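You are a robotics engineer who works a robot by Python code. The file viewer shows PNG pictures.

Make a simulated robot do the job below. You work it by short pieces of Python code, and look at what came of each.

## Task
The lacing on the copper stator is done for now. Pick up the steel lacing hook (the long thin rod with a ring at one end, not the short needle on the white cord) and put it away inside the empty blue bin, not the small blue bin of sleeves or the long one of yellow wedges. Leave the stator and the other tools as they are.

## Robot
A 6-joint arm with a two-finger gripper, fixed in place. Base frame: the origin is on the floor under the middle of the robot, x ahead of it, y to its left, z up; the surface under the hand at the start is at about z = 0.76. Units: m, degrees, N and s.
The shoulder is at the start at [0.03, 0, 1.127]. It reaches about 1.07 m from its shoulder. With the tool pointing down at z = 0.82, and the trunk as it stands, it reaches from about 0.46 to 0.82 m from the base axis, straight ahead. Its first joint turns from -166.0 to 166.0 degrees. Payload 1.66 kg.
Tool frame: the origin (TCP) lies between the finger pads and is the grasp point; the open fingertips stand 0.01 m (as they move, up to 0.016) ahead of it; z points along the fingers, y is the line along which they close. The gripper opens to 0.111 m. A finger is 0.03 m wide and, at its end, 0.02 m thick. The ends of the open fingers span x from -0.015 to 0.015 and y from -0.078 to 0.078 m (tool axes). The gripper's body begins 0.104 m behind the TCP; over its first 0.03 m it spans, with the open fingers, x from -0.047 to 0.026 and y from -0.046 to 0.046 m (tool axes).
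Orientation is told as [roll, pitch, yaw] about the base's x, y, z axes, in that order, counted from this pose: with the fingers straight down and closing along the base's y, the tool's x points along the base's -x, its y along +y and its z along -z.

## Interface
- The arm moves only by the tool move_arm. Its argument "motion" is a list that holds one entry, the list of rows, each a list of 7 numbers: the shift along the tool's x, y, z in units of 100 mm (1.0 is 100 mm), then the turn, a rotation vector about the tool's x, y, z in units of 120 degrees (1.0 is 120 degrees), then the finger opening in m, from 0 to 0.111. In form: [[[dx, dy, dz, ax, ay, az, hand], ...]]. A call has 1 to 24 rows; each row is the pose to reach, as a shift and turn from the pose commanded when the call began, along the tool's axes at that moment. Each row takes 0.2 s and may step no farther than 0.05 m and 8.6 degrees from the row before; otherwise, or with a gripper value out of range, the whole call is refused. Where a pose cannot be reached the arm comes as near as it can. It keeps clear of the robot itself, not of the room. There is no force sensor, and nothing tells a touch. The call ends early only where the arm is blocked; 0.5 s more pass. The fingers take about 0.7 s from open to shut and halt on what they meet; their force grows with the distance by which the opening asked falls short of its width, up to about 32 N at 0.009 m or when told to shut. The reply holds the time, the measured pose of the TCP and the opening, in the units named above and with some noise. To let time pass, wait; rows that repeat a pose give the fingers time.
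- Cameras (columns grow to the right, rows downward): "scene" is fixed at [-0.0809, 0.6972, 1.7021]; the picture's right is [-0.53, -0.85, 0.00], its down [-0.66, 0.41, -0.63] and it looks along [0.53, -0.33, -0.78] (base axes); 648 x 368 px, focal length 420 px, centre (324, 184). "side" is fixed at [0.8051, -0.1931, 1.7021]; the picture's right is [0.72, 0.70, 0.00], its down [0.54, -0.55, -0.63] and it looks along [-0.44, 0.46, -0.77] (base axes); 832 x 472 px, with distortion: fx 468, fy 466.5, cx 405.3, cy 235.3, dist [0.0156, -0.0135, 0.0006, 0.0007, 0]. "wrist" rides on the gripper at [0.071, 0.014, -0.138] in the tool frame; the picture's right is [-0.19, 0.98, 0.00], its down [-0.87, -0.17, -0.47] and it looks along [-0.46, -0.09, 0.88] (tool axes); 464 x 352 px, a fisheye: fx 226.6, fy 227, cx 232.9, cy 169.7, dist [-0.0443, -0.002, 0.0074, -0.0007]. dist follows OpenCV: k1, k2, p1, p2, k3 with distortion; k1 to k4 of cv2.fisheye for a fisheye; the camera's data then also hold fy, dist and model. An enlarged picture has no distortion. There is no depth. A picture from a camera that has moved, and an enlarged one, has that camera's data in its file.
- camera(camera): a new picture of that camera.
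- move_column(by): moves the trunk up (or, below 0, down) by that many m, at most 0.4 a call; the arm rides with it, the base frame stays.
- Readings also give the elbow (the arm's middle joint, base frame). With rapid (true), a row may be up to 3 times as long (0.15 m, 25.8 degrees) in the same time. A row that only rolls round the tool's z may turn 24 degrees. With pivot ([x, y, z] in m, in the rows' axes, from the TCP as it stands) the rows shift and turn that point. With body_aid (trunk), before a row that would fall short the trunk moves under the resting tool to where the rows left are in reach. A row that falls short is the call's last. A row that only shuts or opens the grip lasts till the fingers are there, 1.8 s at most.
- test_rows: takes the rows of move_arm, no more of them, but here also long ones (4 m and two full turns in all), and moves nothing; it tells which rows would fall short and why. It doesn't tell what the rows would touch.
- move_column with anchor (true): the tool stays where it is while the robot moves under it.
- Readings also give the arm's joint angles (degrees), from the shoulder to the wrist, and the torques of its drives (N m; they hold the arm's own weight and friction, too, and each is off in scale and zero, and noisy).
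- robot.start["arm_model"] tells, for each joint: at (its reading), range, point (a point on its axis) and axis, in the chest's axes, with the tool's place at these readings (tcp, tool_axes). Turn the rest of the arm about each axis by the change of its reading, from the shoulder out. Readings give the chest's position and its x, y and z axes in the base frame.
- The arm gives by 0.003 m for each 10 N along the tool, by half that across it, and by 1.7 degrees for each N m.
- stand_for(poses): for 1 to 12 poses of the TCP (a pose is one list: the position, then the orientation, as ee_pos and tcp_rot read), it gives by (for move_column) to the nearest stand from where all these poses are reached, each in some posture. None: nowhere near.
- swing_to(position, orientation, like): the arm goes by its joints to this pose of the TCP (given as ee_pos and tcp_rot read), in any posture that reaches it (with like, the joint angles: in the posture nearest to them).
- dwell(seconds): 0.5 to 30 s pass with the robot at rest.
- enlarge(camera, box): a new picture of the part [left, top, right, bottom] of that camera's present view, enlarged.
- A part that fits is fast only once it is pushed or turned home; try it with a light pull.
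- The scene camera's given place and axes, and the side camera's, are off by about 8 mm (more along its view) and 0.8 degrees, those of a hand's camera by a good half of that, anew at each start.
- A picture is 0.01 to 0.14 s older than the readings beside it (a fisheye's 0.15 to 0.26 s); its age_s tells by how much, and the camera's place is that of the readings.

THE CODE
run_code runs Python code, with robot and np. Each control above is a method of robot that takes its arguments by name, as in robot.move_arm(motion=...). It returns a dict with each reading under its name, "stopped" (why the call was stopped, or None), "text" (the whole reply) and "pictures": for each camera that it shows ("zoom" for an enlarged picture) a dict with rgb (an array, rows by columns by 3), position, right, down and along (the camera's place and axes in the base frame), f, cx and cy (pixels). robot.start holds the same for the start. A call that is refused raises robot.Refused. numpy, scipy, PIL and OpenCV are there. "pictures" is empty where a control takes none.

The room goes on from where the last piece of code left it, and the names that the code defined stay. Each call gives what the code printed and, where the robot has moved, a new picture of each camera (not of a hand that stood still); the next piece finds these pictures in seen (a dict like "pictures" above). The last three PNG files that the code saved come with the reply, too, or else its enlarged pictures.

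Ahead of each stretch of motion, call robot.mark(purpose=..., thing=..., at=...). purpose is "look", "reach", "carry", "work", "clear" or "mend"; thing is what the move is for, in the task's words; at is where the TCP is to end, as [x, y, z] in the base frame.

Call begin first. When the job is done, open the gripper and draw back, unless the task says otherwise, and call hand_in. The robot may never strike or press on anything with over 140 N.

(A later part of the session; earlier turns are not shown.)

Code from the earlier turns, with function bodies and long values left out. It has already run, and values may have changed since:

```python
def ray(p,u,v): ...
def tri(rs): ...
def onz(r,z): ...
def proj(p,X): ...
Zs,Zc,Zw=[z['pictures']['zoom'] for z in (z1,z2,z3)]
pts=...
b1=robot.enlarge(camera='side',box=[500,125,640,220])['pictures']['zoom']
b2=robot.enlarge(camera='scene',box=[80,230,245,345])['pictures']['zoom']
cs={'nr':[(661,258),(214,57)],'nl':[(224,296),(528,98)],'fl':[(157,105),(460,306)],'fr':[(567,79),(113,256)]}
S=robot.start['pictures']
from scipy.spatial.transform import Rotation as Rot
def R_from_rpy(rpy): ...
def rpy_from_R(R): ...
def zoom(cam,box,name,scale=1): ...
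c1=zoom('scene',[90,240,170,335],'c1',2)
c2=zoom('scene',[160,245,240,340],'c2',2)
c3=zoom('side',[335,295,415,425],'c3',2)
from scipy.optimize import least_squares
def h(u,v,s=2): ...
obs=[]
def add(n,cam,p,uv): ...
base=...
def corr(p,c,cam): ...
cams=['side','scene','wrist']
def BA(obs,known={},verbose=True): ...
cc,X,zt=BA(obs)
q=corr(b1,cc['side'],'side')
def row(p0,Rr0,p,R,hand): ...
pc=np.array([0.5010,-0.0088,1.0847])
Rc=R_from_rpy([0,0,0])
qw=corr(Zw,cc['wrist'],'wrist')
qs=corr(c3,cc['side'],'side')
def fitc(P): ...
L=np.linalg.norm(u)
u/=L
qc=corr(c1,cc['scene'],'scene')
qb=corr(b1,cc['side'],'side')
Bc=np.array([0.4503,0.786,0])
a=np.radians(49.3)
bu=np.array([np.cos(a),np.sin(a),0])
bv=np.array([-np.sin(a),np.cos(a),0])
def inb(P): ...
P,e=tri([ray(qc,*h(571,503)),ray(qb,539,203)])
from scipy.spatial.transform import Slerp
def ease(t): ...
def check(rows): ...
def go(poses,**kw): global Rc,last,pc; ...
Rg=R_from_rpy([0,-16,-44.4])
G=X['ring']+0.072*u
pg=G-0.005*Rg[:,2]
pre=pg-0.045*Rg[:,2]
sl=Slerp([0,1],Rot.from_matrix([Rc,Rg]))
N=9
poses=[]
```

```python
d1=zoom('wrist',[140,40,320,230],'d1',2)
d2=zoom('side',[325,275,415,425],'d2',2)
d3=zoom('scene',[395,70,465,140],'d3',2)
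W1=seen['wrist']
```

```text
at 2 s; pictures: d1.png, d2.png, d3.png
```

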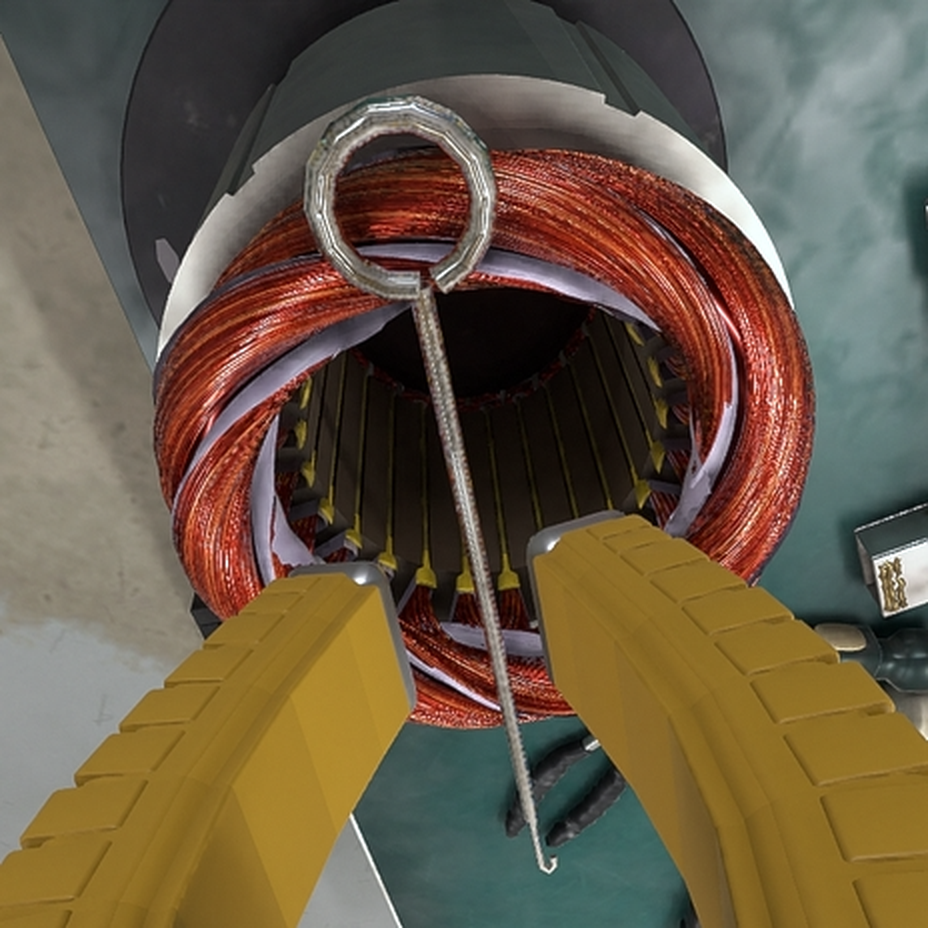

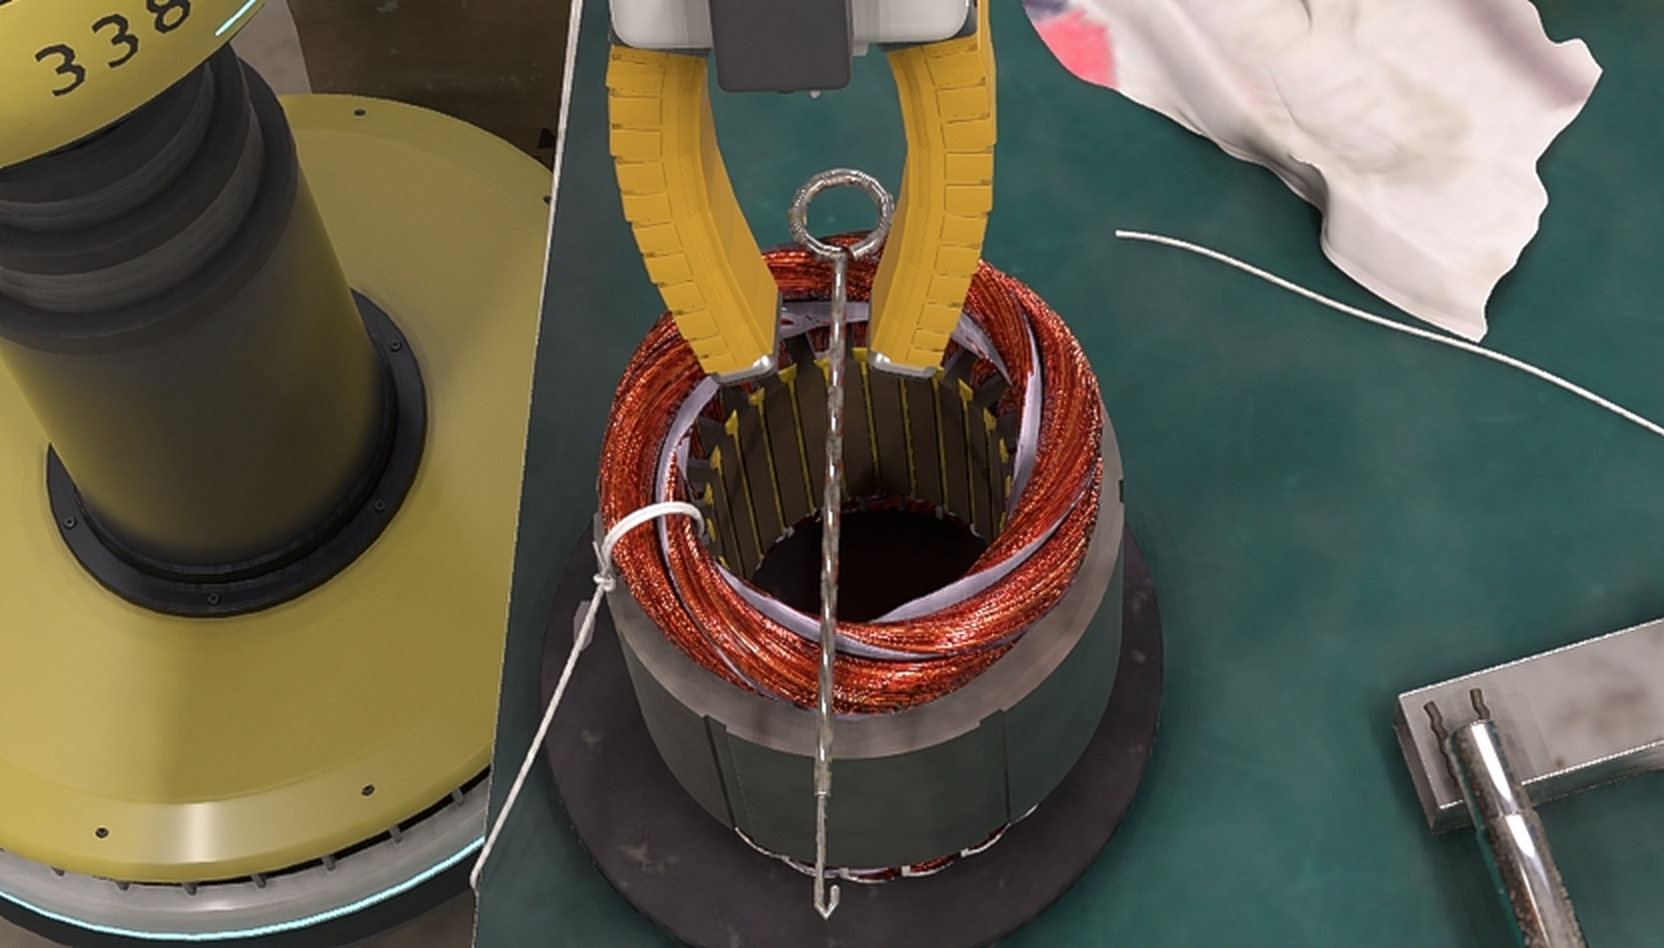

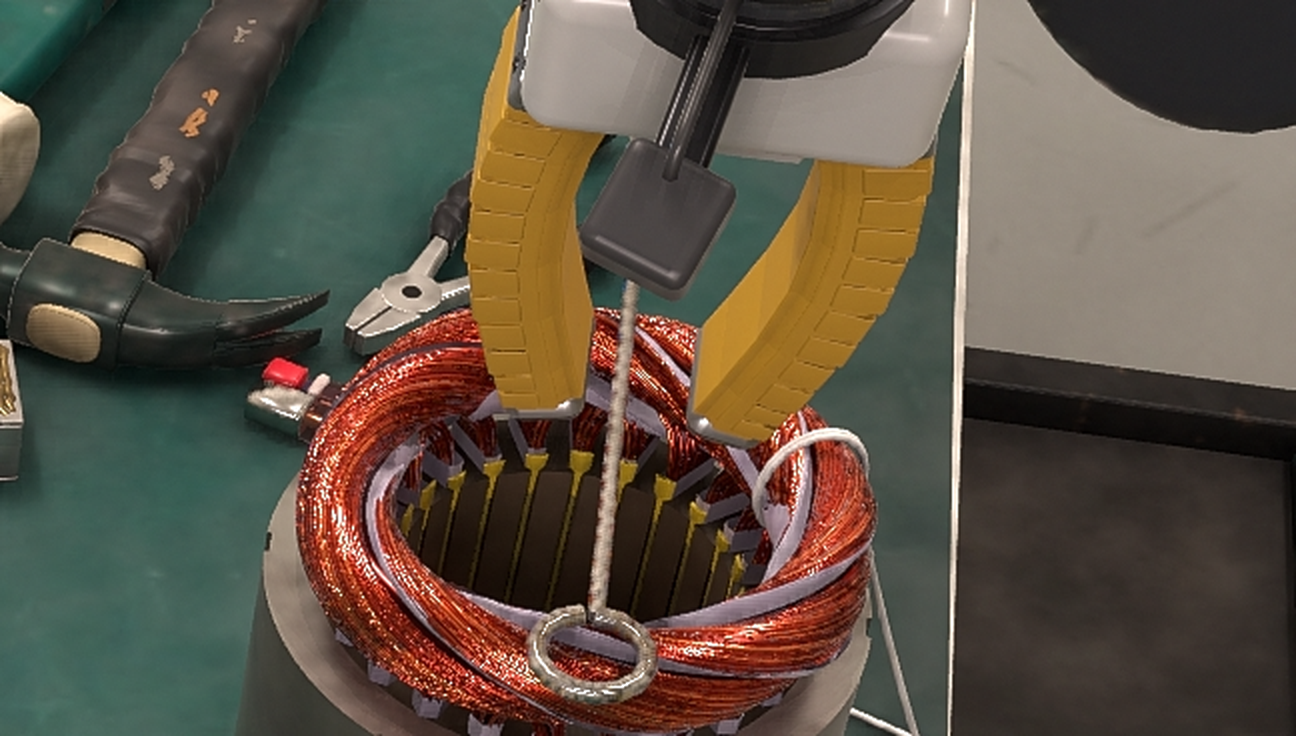

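```python
add('ring','wrist',d1,h(400,198)); add('tip','wrist',d1,h(549,871)); add('neck','wrist',d1,h(422,291))
cc,X,zt=BA(obs)
pm=np.array(last['ee_pos']); Rm=R_from_rpy(last['tcp_rot'])
q=corr(d1,cc['wrist'],'wrist')
def tool_on_x(q,uv,x,pm,Rm):
    o,d=ray(q,*uv); o=Rm.T@(o-pm); d=Rm.T@d; return (o+d*(x-o[0])/d[0]).round(4)
for nm,x,l in [('Lnear',0.015,[(385,575),(378,587),(340,640),(290,710),(232,788),(170,900),(290,570)]),('Lfar',-0.015,[(415,705),(408,718),(385,760),(355,810),(300,925)]),('Rnear',0.015,[(530,545),(536,560),(620,515)]),('Rfar',-0.015,[(553,682),(590,735),(640,800),(695,925)])]:
    print(nm,[tuple(map(float,tool_on_x(q,h(*uv),x,pm,Rm)[1:])) for uv in l])
qs=corr(d2,cc['side'],'side'); qc=corr(d3,cc['scene'],'scene')
for nm,l in [('near +y tip',[(q,h(538,545)),(qc,h(575,410))]),('near -y tip',[(q,h(375,575)),(qc,h(695,422))]),('far +y',[(q,h(556,680)),(qs,h(876,362))]),('far -y',[(q,h(412,705)),(qs,h(768,366))])]:
    P,e=tri([ray(a,*b) for a,b in l]); print(nm,(Rm.T@(P-pm)).round(4),e)
for k in ('ring','neck','tip'): print(k,(Rm.T@(X[k]-pm)).round(4))
```

```text
side [-0.0011 -0.0069  0.0031] [-0.28 -0.04 -0.06]
scene [ 0.0125  0.0011 -0.0035] [ 0.38  0.25 -0.2 ]
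wrist [-0.0006  0.0017  0.0005] [ 0.06  0.58 -0.26]
table 0.7601 rms 0.52
cordend [0.4421 0.2025 0.7609] [0.0021 0.002  0.0044]
fl [0.321  0.7422 0.8527] [0.0045 0.0041 0.0041]
fr [0.4738 0.9213 0.8522] [0.0051 0.0053 0.0042]
neck [0.4593 0.0629 0.9437] [0.0014 0.0013 0.0033]
nl [0.4341 0.644  0.8518] [0.0038 0.0036 0.0039]
nr [0.5838 0.8229 0.8538] [0.0045 0.0048 0.0041]
ring [0.4484 0.0732 0.9423] [0.0015 0.0013 0.0034]
spool [0.7906 0.2975 0.9106] [0.0024 0.0028 0.0037]
t_corner [0.6087 1.0422 0.7599] [0.0057 0.0065 0.004 ]
t_p1 [0.8855 0.5159 0.7602] [0.0035 0.0041 0.004 ]
t_p2 [0.8476 0.4413 0.7601] [0.0032 0.0036 0.004 ]
t_p3 [0.9133 0.4522 0.7602] [0.0035 0.004  0.004 ]
t_paper [0.5616 0.3955 0.7602] [0.0026 0.0028 0.0039]
t_stain [0.6348 0.3359 0.7604] [0.0024 0.0026 0.0039]
tip [ 0.5924 -0.068   0.9427] [0.0012 0.0019 0.003 ]
Lnear [(-0.0125, -0.0013), (-0.0132, -0.0058), (-0.0171, -0.0226), (-0.0212, -0.0403), (-0.0251, -0.0555), (-0.027, -0.0726), (-0.03, 0.0087)]
Lfar [(-0.0147, 0.008), (-0.0157, 0.0038), (-0.0189, -0.0087), (-0.0227, -0.0215), (-0.0275, -0.0454)]
Rnear [(0.0112, 0.0006), (0.0118, -0.0061), (0.0266, 0.0068)]
Rfar [(0.0111, 0.0081), (0.0157, -0.011), (0.0209, -0.0299), (0.0234, -0.0555)]
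near +y tip [0.0107 0.0124 0.011 ] [0.0001, 0.0001]
near -y tip [ 0.0116 -0.0159  0.008 ] [0.0002, 0.0002]
far +y [-0.014   0.0123  0.007 ] [0.0005, 0.0005]
far -y [-0.0144 -0.0157  0.0072] [0.0005, 0.0005]
ring [ 0.0669 -0.0003  0.0297]
neck [ 0.0522 -0.0001  0.0326]
tip [-0.1267 -0.0006  0.0859]
at 2 s; pictures: none, as the robot has not moved
```

```python
pg=pm+Rm@np.array([0.0,0.0010,0.0475])
print(pg)
robot.mark(purpose='reach',thing='steel lacing hook',at=[float(v) for v in pg])
p0=pc.copy()
poses=[(p0+(pg-p0)*t,Rg,hd) for t,hd in [(0.25,0.026),(0.6,0.022),(0.88,0.022),(1,0.022),(1,0.0)]]
r=go(poses)
e1=zoom('wrist',[140,30,320,220],'e1',2)
e2=zoom('side',[325,290,415,425],'e2',2)
e3=zoom('scene',[395,75,465,145],'e3',2)
```

```text
[0.49882463 0.02568535 0.94400618]
max step [0.016 0.   ] 5
clock: 4.1
ee_pos: [0.4994, 0.0273, 0.9446]
tcp_rot: [-0.1, -16.3, -44.3]
opening: 0.0007
joint angles: [-10.2, 21.7, 0.0, 147.2, -13.4, 80.7, 55.7]
joint torques: [-0.44, -18.36, 0.08, -6.56, -0.25, -0.1, -0.06]
elbow: [0.1664, 0.0247, 1.4726]
joints allow a turn about the tool's z of: [110.0, -220.0]
trunk travel left (down, up): [-0.125, 0.465]
chest position: [-0.0001, -0.0006, 1.1273]
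chest axes: [[1.0, 0.0, 0.0001], [0.0, 1.0, 0.0], [-0.0001, 0.0, 1.0]]
aim [0.4988 0.0257 0.944 ] [  0.  -16.  -44.4]
at 4 s; pictures: scene, wrist, side, e1.png, e2.png, e3.png
```

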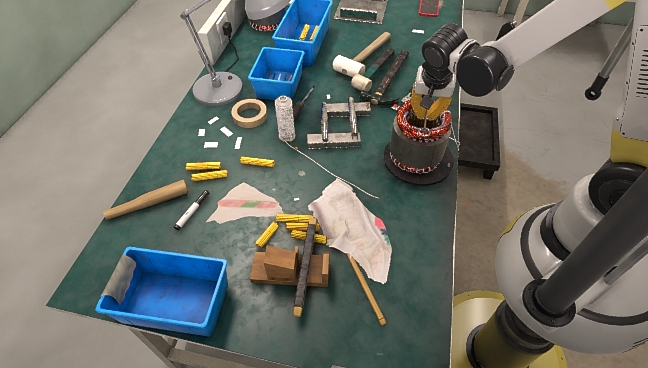

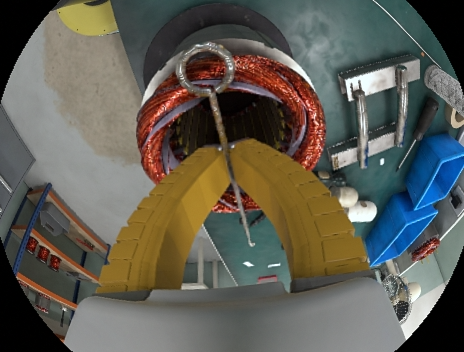

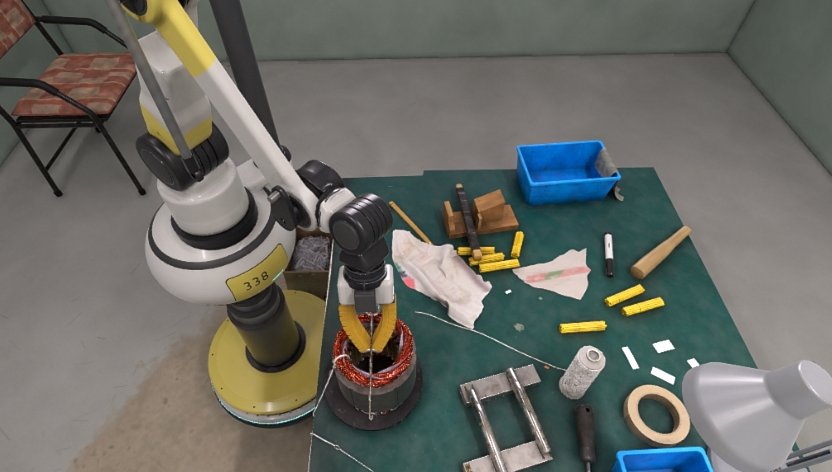

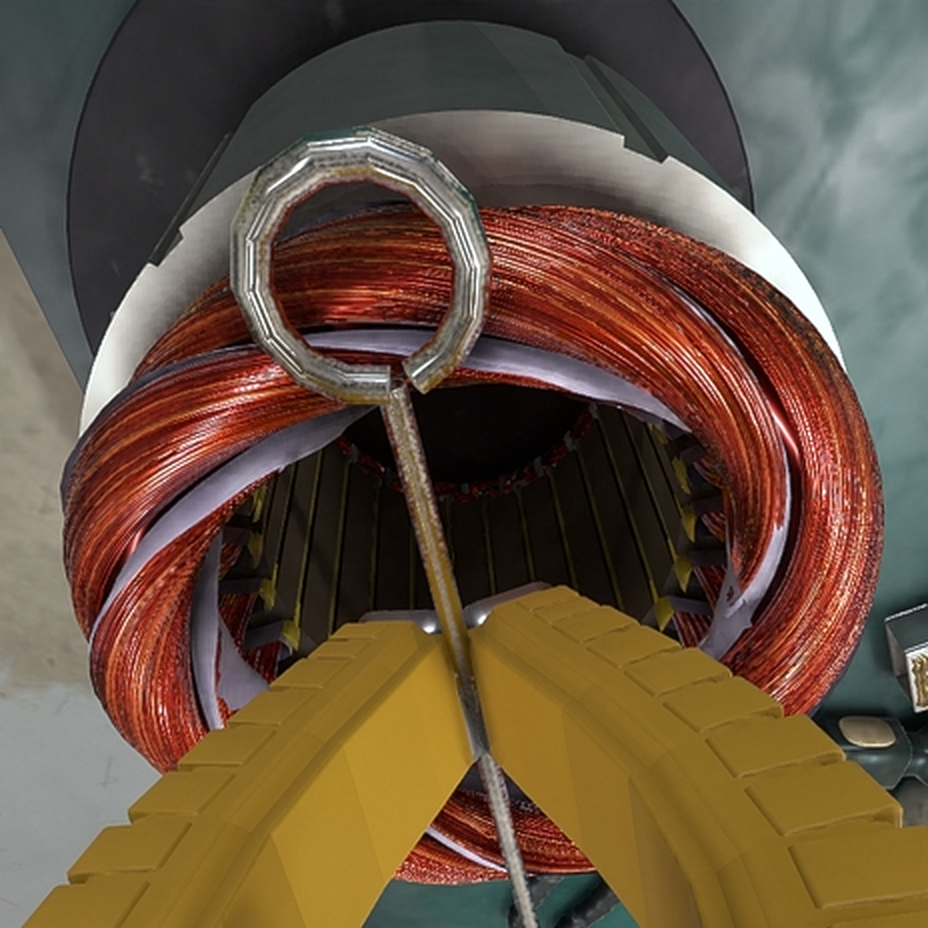

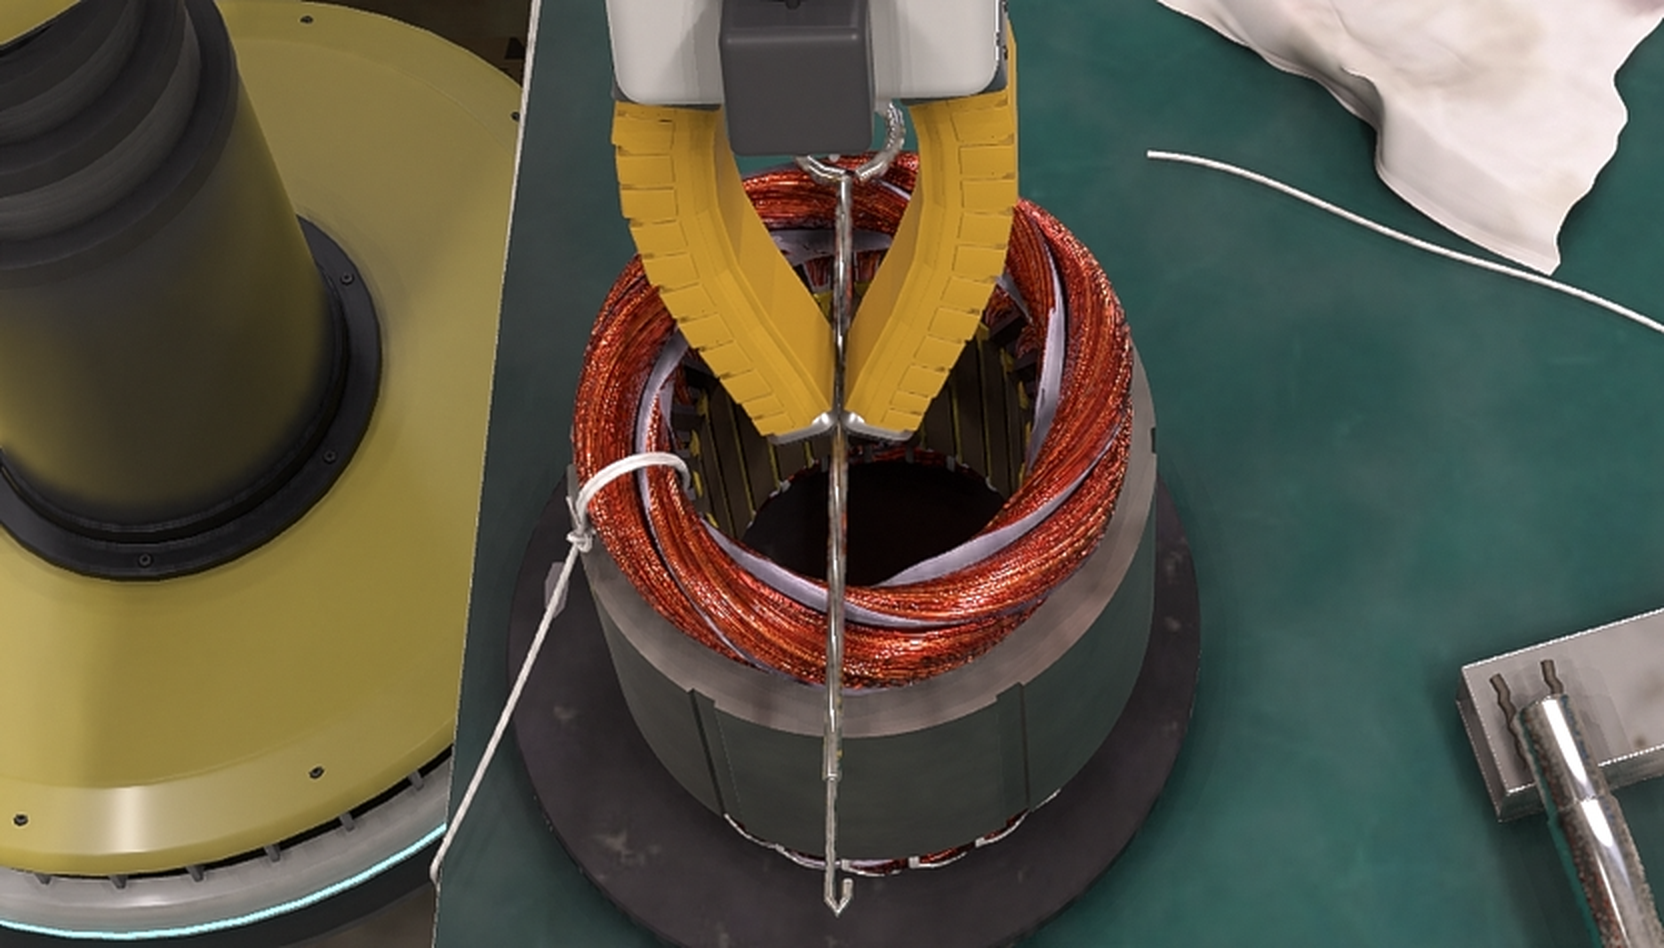

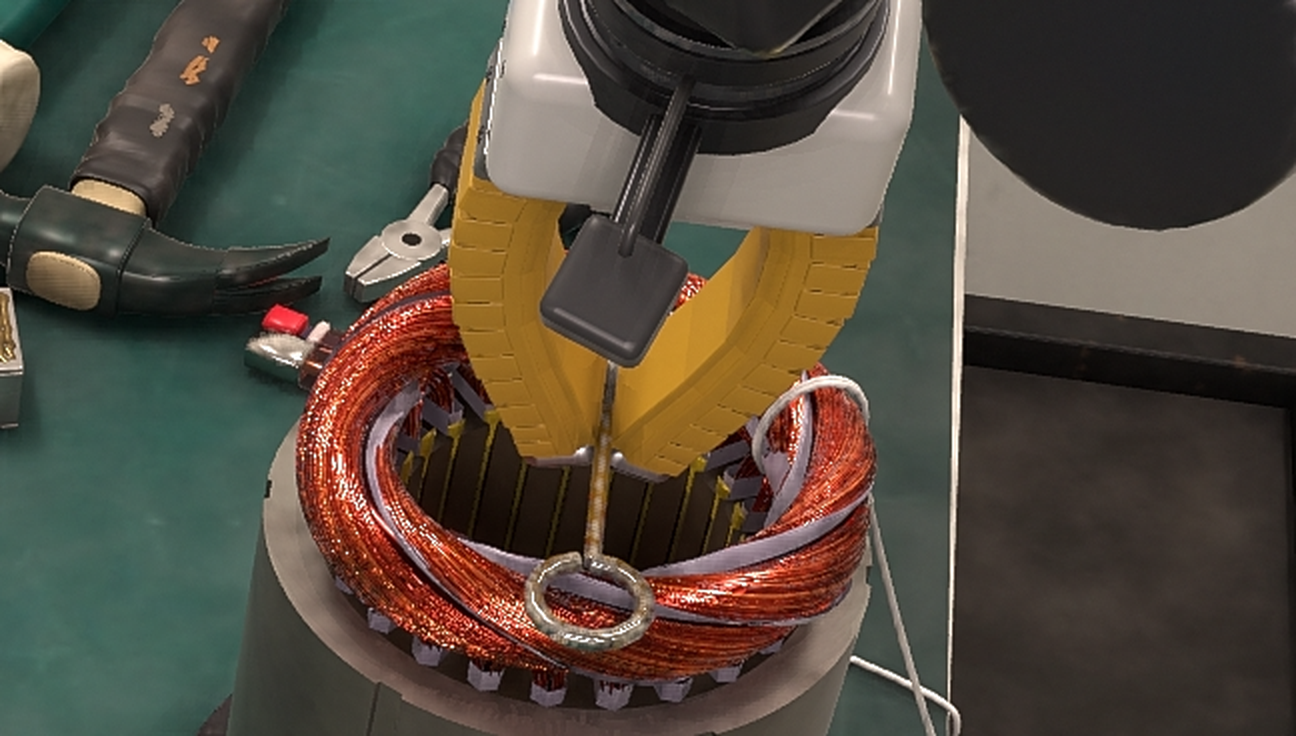

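```python
p0=pc.copy(); pl=p0+np.array([0.003,0.008,0.055])
robot.mark(purpose='carry',thing='steel lacing hook',at=[float(v) for v in pl])
poses=[(p0+np.array([0.003*t*t,0.008*t*t,0.055*t]),Rg,0.0) for t in (0.12,0.4,0.75,1)]
r=go(poses)
f1=zoom('wrist',[120,25,350,265],'f1',2)
f2=zoom('side',[325,270,425,425],'f2',2)
f3=zoom('scene',[385,55,465,140],'f3',2)
```

```text
max step [0.02 0.  ] 4
clock: 5.4
ee_pos: [0.5013, 0.0348, 0.9983]
tcp_rot: [0.0, -16.4, -44.3]
opening: 0.0005
joint angles: [-11.1, 14.2, 0.0, 136.7, -13.5, 80.9, 56.5]
joint torques: [-0.18, -16.99, 0.02, -8.27, -0.24, -0.18, -0.11]
elbow: [0.1191, 0.0166, 1.4917]
joints allow a turn about the tool's z of: [110.0, -220.0]
trunk travel left (down, up): [-0.125, 0.465]
chest position: [0.0001, -0.0007, 1.1273]
chest axes: [[1.0, 0.0, -0.0001], [0.0, 1.0, 0.0001], [0.0001, -0.0001, 1.0]]
aim [0.5018 0.0337 0.999 ] [  0.  -16.  -44.4]
at 5 s; pictures: scene, wrist, side, f1.png, f2.png, f3.png
```

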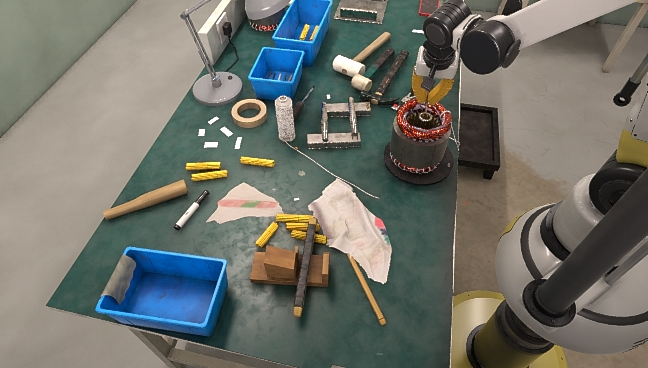

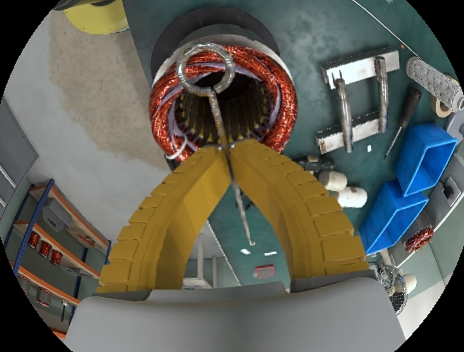

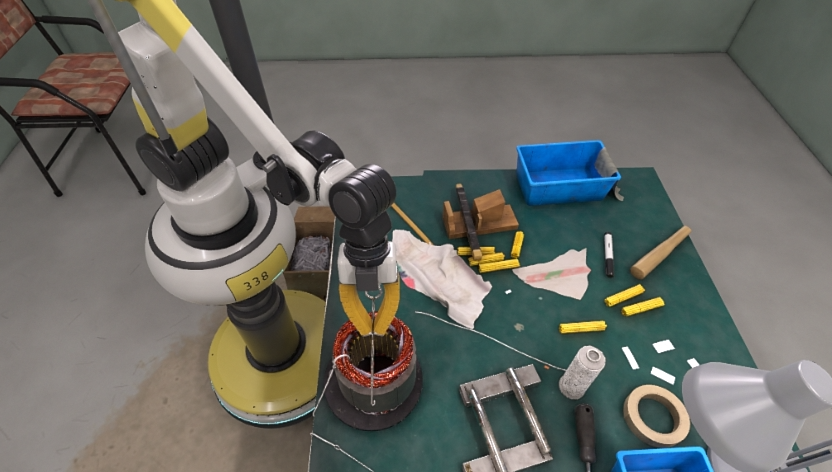

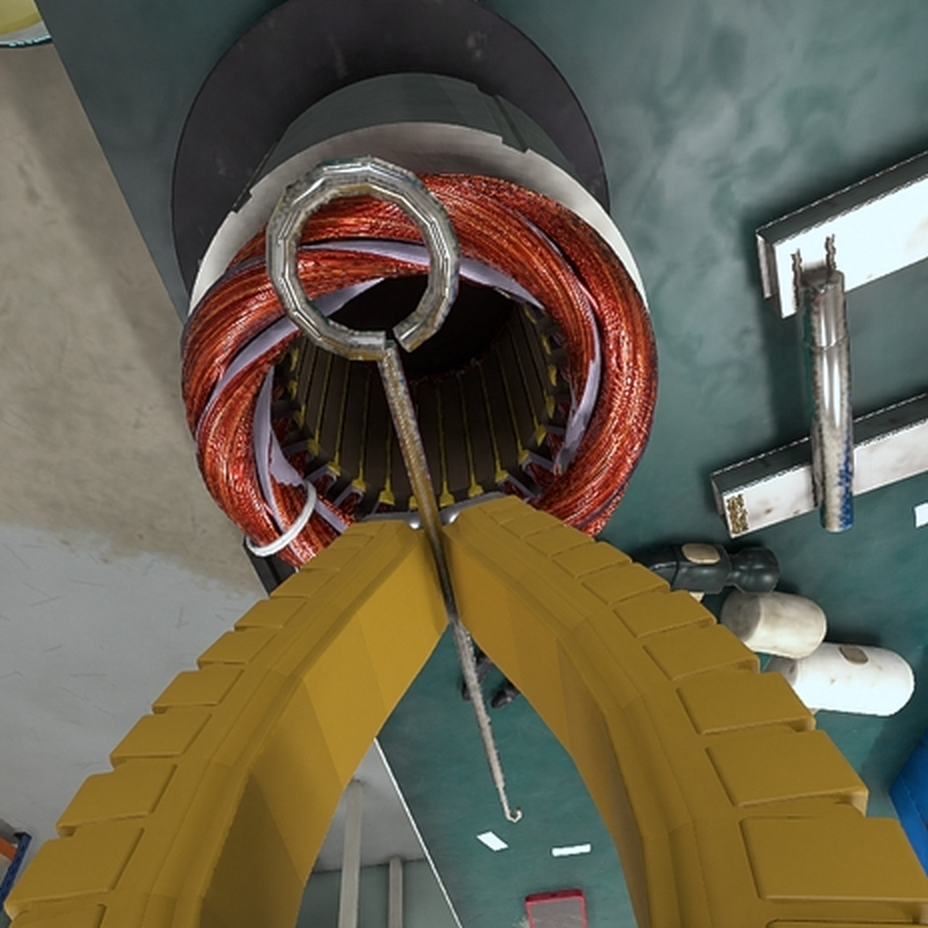

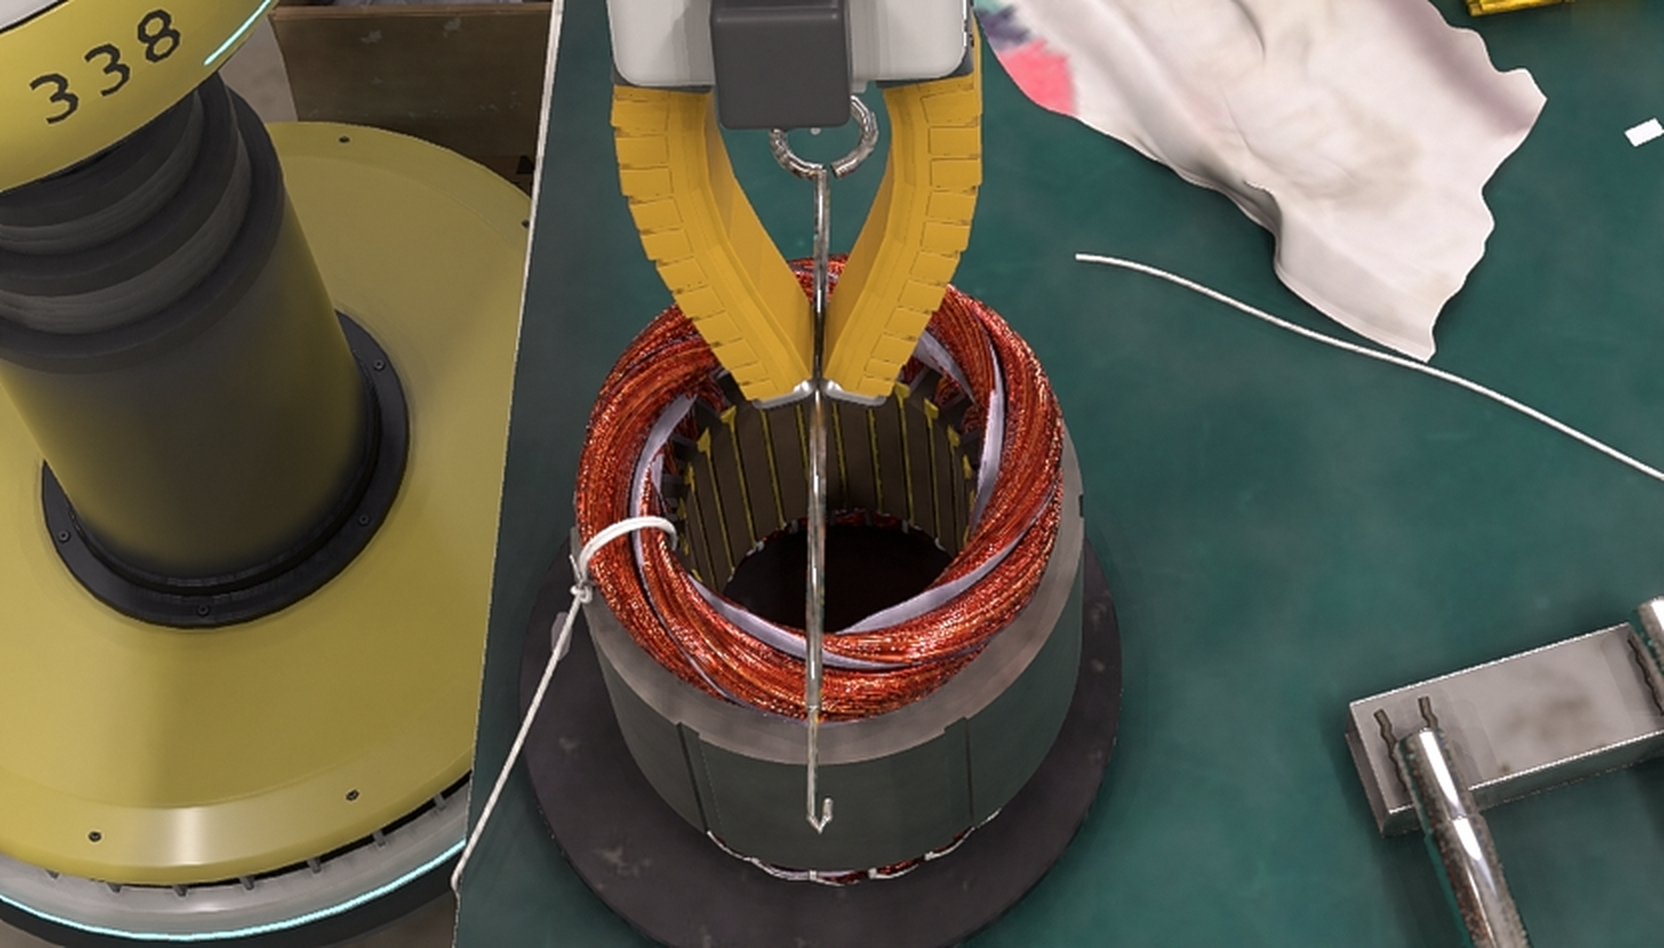

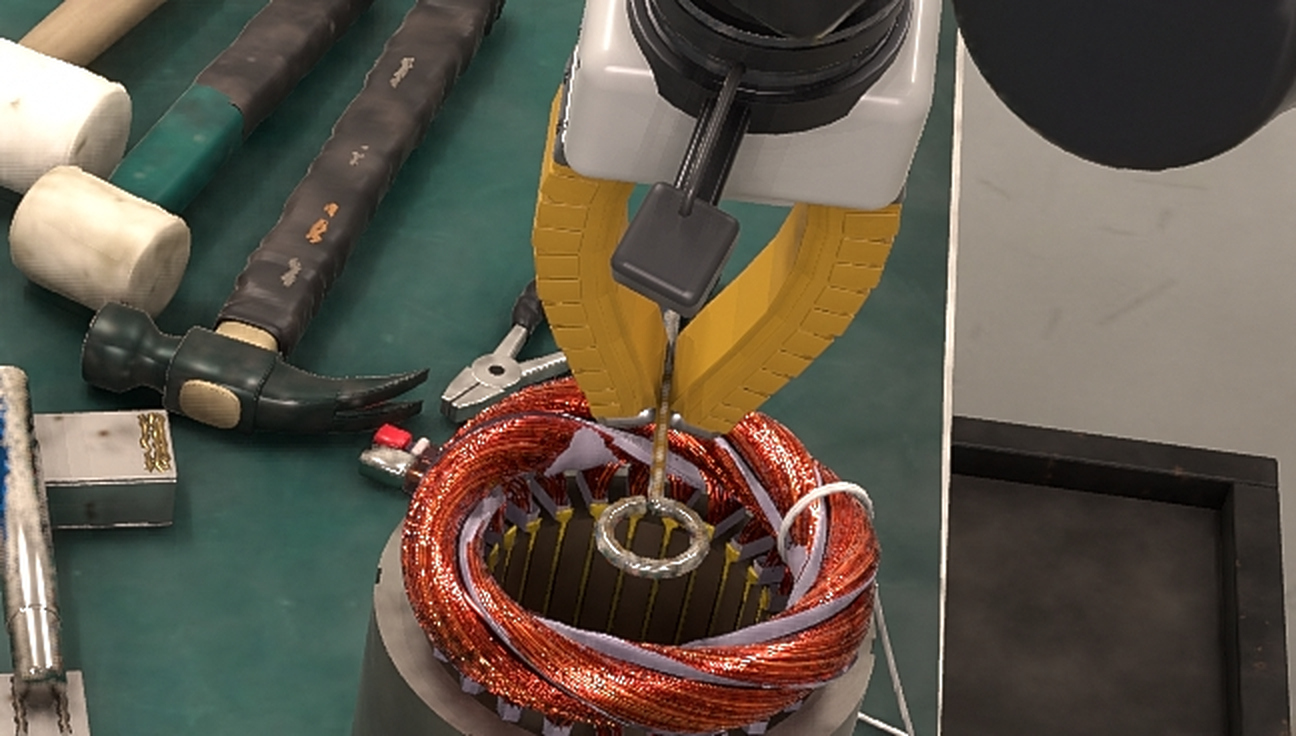

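```python
pm=np.array(last['ee_pos']); Rm=R_from_rpy(last['tcp_rot'])
qw=corr(f1,cc['wrist'],'wrist');qs=corr(f2,cc['side'],'side');qc=corr(f3,cc['scene'],'scene')
H={}
for nm,l in [('ring',[(qw,h(363,259)),(qs,h(823,128)),(qc,h(652,537))]),('neck',[(qw,h(389,349)),(qs,h(822,172)),(qc,h(656,503))]),('tip',[(qw,h(515,821)),(qs,h(820,831))])]:
    P,e=tri([ray(a,*b) for a,b in l]); H[nm]=Rm.T@(P-pm); print(nm,P,H[nm].round(4),e)
Bc=np.r_[np.mean([X[k] for k in cs],0)[:2],0]; print('bin centre',Bc)
d=(X['nr']-X['nl'])+(X['fr']-X['fl']); a=np.arctan2(d[1],d[0]); print(np.degrees(a))
bu=np.array([np.cos(a),np.sin(a),0]); bv=np.array([-np.sin(a),np.cos(a),0])
zf=zt+0.003; zr=0.853
def hookpts():
    ax=H['tip']-H['ring']; ax/=np.linalg.norm(ax); y=np.array([0,1.,0])
    P=[H['ring']+0.0155*(np.cos(t)*ax+np.sin(t)*y) for t in np.linspace(0,2*np.pi,24)]
    return np.array(P),np.array([H['tip'],H['tip']-0.003*ax+0.006*y,H['tip']-0.003*ax-0.0015*y])
def wallgap(P):
    Q=np.array([inb(p) for p in P]); f=np.clip((Q[:,2]-zf)/(zr-zf),0,1)
    return (0.106+0.008*f-abs(Q[:,0])).min().round(4),(0.0625+0.008*f-abs(Q[:,1])).min().round(4),(Q[:,2]-zf).min().round(4)
rim=[]
for t in np.linspace(-1,1,60):
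    for w in (0,0.007):
        for s in (-1,1):
            rim+= [Bc+bu*s*(0.114+w)+bv*t*0.072+[0,0,zr], Bc+bv*s*(0.0705+w)+bu*t*0.115+[0,0,zr]]
rim=np.array(rim)
def boxd(Q,lo,hi): return np.linalg.norm(np.maximum(np.maximum(np.array(lo)-Q,Q-np.array(hi)),0),axis=1).min().round(4)
def clear(p,R):
    Q=(rim-p)@R
    rp,tp=hookpts()
    tips=np.array([[x,y,0.016] for x in (-0.015,0.015) for y in (-0.025,0.025)])
    return dict(body=boxd(Q,[-0.028,-0.05,-0.17],[0.028,0.05,-0.104]),box=boxd(Q,[-0.05,-0.02,-0.17],[0,0.02,-0.104]),fing=boxd(Q,[-0.015,-0.052,-0.104],[0.015,0.052,0]),
      cam=(np.linalg.norm(Q-[0.077,0.015,-0.15],axis=1).min()-0.026).round(4),ring=wallgap(rp@R.T+p),tip=wallgap(tp@R.T+p),ftip=wallgap(tips@R.T+p)[2])
def place(yaw,pit,roll,z):
    R=R_from_rpy([roll,pit,yaw]); rp,tp=hookpts(); A=np.r_[rp,tp]@R.T
    cu=((A@bu).max()+(A@bu).min())/2; cv=((A@bv).max()+(A@bv).min())/2
    return Bc-cu*bu-cv*bv+[0,0,z],R
for yaw in (71,74,77):
  for roll in (0,-5):
    p,R=place(yaw,-24,roll,zf+0.023)
    print(yaw,roll,p.round(4),R[:,2].round(2),{k:np.array(v).tolist() for k,v in clear(p,R).items()})
```

```text
ring [0.4499 0.0813 0.9973] [ 0.0667 -0.0026 -0.0186] [0.0003, 0.0, 0.0003]
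neck [0.4607 0.0709 0.9972] [ 0.0524 -0.0025 -0.0143] [0.0004, 0.0002, 0.0003]
tip [ 0.5965 -0.0587  0.9947] [-0.127  -0.0004  0.0411] [0.0001, 0.0001]
bin centre [0.45317423 0.7826001  0.        ]
49.79858711940729
71 0 [0.442  0.7622 0.7861] [ 0.13  0.38 -0.91] {'body': 0.0169, 'box': 0.0426, 'fing': 0.0014, 'cam': 0.0229, 'ring': [0.0059, 0.0162, 0.0111], 'tip': [0.0082, 0.0184, 0.0368], 'ftip': 0.0023}
71 -5 [0.4411 0.7625 0.7861] [ 0.21  0.35 -0.91] {'body': 0.0148, 'box': 0.0493, 'fing': 0.0079, 'cam': 0.0244, 'ring': [0.005, 0.0186, 0.0108], 'tip': [0.0073, 0.0206, 0.0365], 'ftip': 0.0004}
74 0 [0.4435 0.7616 0.7861] [ 0.11  0.39 -0.91] {'body': 0.0168, 'box': 0.0403, 'fing': 0.0, 'cam': 0.0214, 'ring': [0.008, 0.0115, 0.0111], 'tip': [0.0103, 0.0137, 0.0368], 'ftip': 0.0023}
74 -5 [0.4426 0.7619 0.7861] [ 0.2   0.37 -0.91] {'body': 0.0143, 'box': 0.0479, 'fing': 0.0052, 'cam': 0.0232, 'ring': [0.007, 0.0139, 0.0108], 'tip': [0.0093, 0.0159, 0.0365], 'ftip': 0.0004}
77 0 [0.445  0.7612 0.7861] [ 0.09  0.4  -0.91] {'body': 0.0168, 'box': 0.0382, 'fing': 0.0, 'cam': 0.0198, 'ring': [0.0103, 0.0068, 0.0111], 'tip': [0.0126, 0.0091, 0.0368], 'ftip': 0.0023}
77 -5 [0.4441 0.7614 0.7861] [ 0.18  0.38 -0.91] {'body': 0.014, 'box': 0.0454, 'fing': 0.0028, 'cam': 0.0217, 'ring': [0.0092, 0.0093, 0.0108], 'tip': [0.0115, 0.0113, 0.0365], 'ftip': 0.0004}
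at 5 s; pictures: none, as the robot has not moved
```

```python
zz=np.array([-0.104,-0.08,-0.05,-0.02,0.012]); 
def fingpts(op):
    yy=np.array([0.047,0.049+0.1*op,0.045+0.25*op,0.035+0.4*op,0.019+op/2])
    Z=np.linspace(-0.104,0.012,40); Y=np.interp(Z,zz,yy)
    return np.array([[x,s*y,z] for x in (-0.015,0,0.015) for s in (-1,1) for y,z in zip(Y,Z)])
FP=fingpts(0.016)
def clear2(p,R):
    c=clear(p,R); P=FP@R.T+p
    c['fing']=np.linalg.norm(P[:,None]-rim[None],axis=2).min().round(4)
    return {k:np.array(v).tolist() for k,v in c.items()}
for yaw in (71,73):
  for pit in (-24,-26):
    for roll in (-6,-9):
        p,R=place(yaw,pit,roll,zf+0.025)
        print(yaw,pit,roll,p.round(4),clear2(p,R))
pp,Rp=place(72,-25,-8,zf+0.025)
hov=pp+np.array([0,0,0.115])
sl=Slerp([0,1],Rot.from_matrix([Rc,Rp])); N=24
def prof(N,ramp=4):
    v=np.minimum(1,np.minimum(np.arange(1,N+1)-0.3,np.arange(N,0,-1)-0.3)/ramp); return np.cumsum(v)/v.sum()
P0=pc.copy(); P1=P0+np.array([0.02,0.2,0.02]); P2=hov+np.array([0.02,-0.17,0.10]); P3=hov
tt=np.linspace(0,1,400)[:,None]; B=(1-tt)**3*P0+3*(1-tt)**2*tt*P1+3*(1-tt)*tt**2*P2+tt**3*P3
sarc=np.r_[0,np.cumsum(np.linalg.norm(np.diff(B,axis=0),axis=1))]; sarc/=sarc[-1]
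carry=[(np.array([np.interp(t,sarc,B[:,k]) for k in range(3)]),sl(min(t,1)).as_matrix(),0.0) for t in prof(N)]
rows=[row(pc,Rc,*q) for q in carry]; print(check(rows))
for p,R,_ in carry[::3]: print(p.round(3),rpy_from_R(R).round(0),(p+R@H['tip']).round(3),(p+R@H['ring']).round(3))
print(robot.test_rows(motion=[rows])['text'])
print(robot.test_rows(motion=[rows[1::2]+[row(pc,Rc,pp+[0,0,-0.004],Rp,0)]])['text'])
```

```text
71 -24 -6 [0.441  0.7625 0.7881] {'body': 0.0156, 'box': 0.0497, 'fing': 0.0111, 'cam': 0.0261, 'ring': [0.0049, 0.0193, 0.0127], 'tip': [0.0073, 0.0213, 0.0384], 'ftip': 0.002}
71 -24 -9 [0.4405 0.7627 0.7881] {'body': 0.0126, 'box': 0.0476, 'fing': 0.0152, 'cam': 0.0264, 'ring': [0.0045, 0.0209, 0.0122], 'tip': [0.0069, 0.0228, 0.0384], 'ftip': 0.0009}
71 -26 -6 [0.441  0.7626 0.7881] {'body': 0.0123, 'box': 0.0464, 'fing': 0.0101, 'cam': 0.0251, 'ring': [0.0052, 0.0193, 0.0099], 'tip': [0.0082, 0.0219, 0.043], 'ftip': 0.0018}
71 -26 -9 [0.4405 0.7628 0.7881] {'body': 0.0095, 'box': 0.0444, 'fing': 0.0143, 'cam': 0.0257, 'ring': [0.0048, 0.0208, 0.0094], 'tip': [0.0078, 0.0234, 0.043], 'ftip': 0.0008}
73 -24 -6 [0.4419 0.7622 0.7881] {'body': 0.0152, 'box': 0.0496, 'fing': 0.0091, 'cam': 0.0253, 'ring': [0.0062, 0.0161, 0.0127], 'tip': [0.0086, 0.0181, 0.0384], 'ftip': 0.002}
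73 -24 -9 [0.4414 0.7623 0.7881] {'body': 0.0121, 'box': 0.0474, 'fing': 0.0132, 'cam': 0.0259, 'ring': [0.0057, 0.0177, 0.0122], 'tip': [0.0081, 0.0196, 0.0384], 'ftip': 0.0009}
73 -26 -6 [0.4419 0.7622 0.7881] {'body': 0.0121, 'box': 0.0464, 'fing': 0.0081, 'cam': 0.0243, 'ring': [0.0065, 0.0161, 0.0099], 'tip': [0.0095, 0.0187, 0.043], 'ftip': 0.0018}
73 -26 -9 [0.4414 0.7624 0.7881] {'body': 0.009, 'box': 0.0442, 'fing': 0.0122, 'cam': 0.0251, 'ring': [0.006, 0.0176, 0.0094], 'tip': [0.009, 0.0202, 0.043], 'ftip': 0.0008}
[0.037 5.587]
[0.502 0.04  1.   ] [  0. -16. -43.] [ 0.599 -0.052  0.995] [0.45  0.086 0.999]
[0.506 0.114 1.005] [  0. -17. -32.] [0.618 0.043 1.004] [0.446 0.149 1.002]
[0.503 0.224 1.006] [  0. -19. -16.] [0.631 0.188 1.01 ] [0.435 0.24  1.002]
[0.494 0.333 1.002] [ -0. -21.   1.] [0.628 0.336 1.01 ] [0.425 0.329 0.995]
[0.483 0.442 0.992] [ -2. -23.  18.] [0.609 0.483 1.004] [0.418 0.419 0.983]
[0.469 0.55  0.975] [ -4. -24.  36.] [0.579 0.625 0.99 ] [0.414 0.509 0.965]
[0.455 0.656 0.949] [ -6. -25.  53.] [0.538 0.759 0.965] [0.415 0.6   0.938]
[0.443 0.743 0.914] [ -8. -25.  68.] [0.497 0.864 0.931] [0.418 0.68  0.902]
every row is in reach
every row is in reach
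at 5 s; pictures: scene, wrist, side
```

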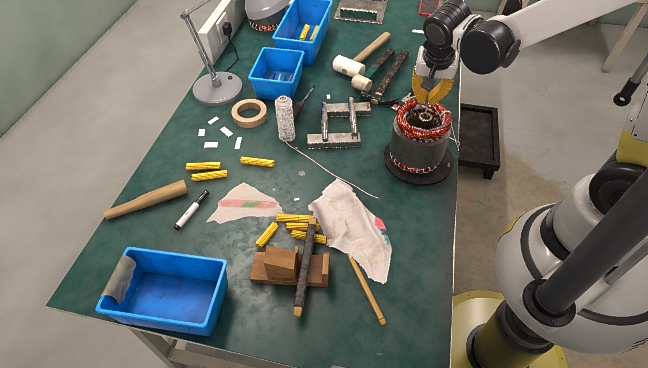

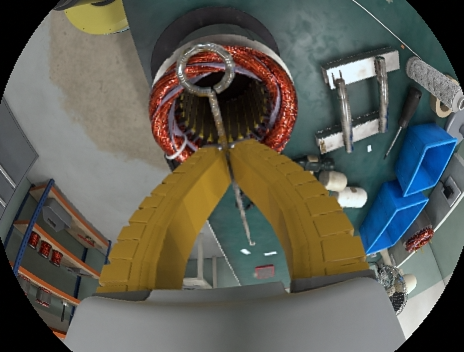

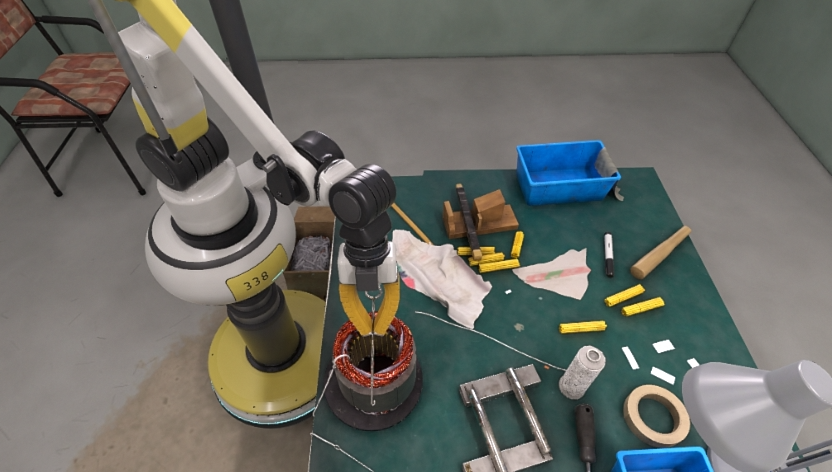

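```python
pp,Rp=place(73,-24,-7,zf+0.025)
hov=pp+np.array([0,0,0.11])
sl=Slerp([0,1],Rot.from_matrix([Rc,Rp]))
P0=pc.copy(); P1=P0+np.array([0.02,0.2,0.02]); P2=hov+np.array([0.02,-0.15,0.11]); P3=hov
B=(1-tt)**3*P0+3*(1-tt)**2*tt*P1+3*(1-tt)*tt**2*P2+tt**3*P3
sarc=np.r_[0,np.cumsum(np.linalg.norm(np.diff(B,axis=0),axis=1))]; sarc/=sarc[-1]
carry=[(np.array([np.interp(t,sarc,B[:,k]) for k in range(3)]),sl(min(t,1)).as_matrix(),0.0) for t in prof(22)]
robot.mark(purpose='carry',thing='steel lacing hook to the empty blue bin',at=[float(v) for v in pp])
r=go(carry)
k1=zoom('wrist',[90,10,380,300],'k1',2)
k2=zoom('side',[500,100,640,215],'k2',2)
k3=zoom('scene',[85,220,245,345],'k3',2)
```

```text
max step [0.041 6.266] 22
clock: 10.1
ee_pos: [0.4411, 0.7638, 0.8978]
tcp_rot: [-6.9, -23.9, 72.9]
opening: 0.0005
joint angles: [-62.5, 67.9, 0.0, 114.6, -2.9, 65.2, -8.3]
joint torques: [-0.47, -36.6, 0.1, -10.82, 0.09, -0.67, -0.06]
elbow: [0.1874, 0.3099, 1.2659]
joints allow a turn about the tool's z of: [180.0, -160.0]
trunk travel left (down, up): [-0.125, 0.465]
chest position: [0.0, -0.0006, 1.1273]
chest axes: [[1.0, 0.0, 0.0], [0.0, 1.0, 0.0], [0.0, 0.0, 1.0]]
aim [0.4418 0.7622 0.8981] [ -7. -24.  73.]
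at 10 s; pictures: scene, wrist, side, k1.png, k2.png, k3.png
```

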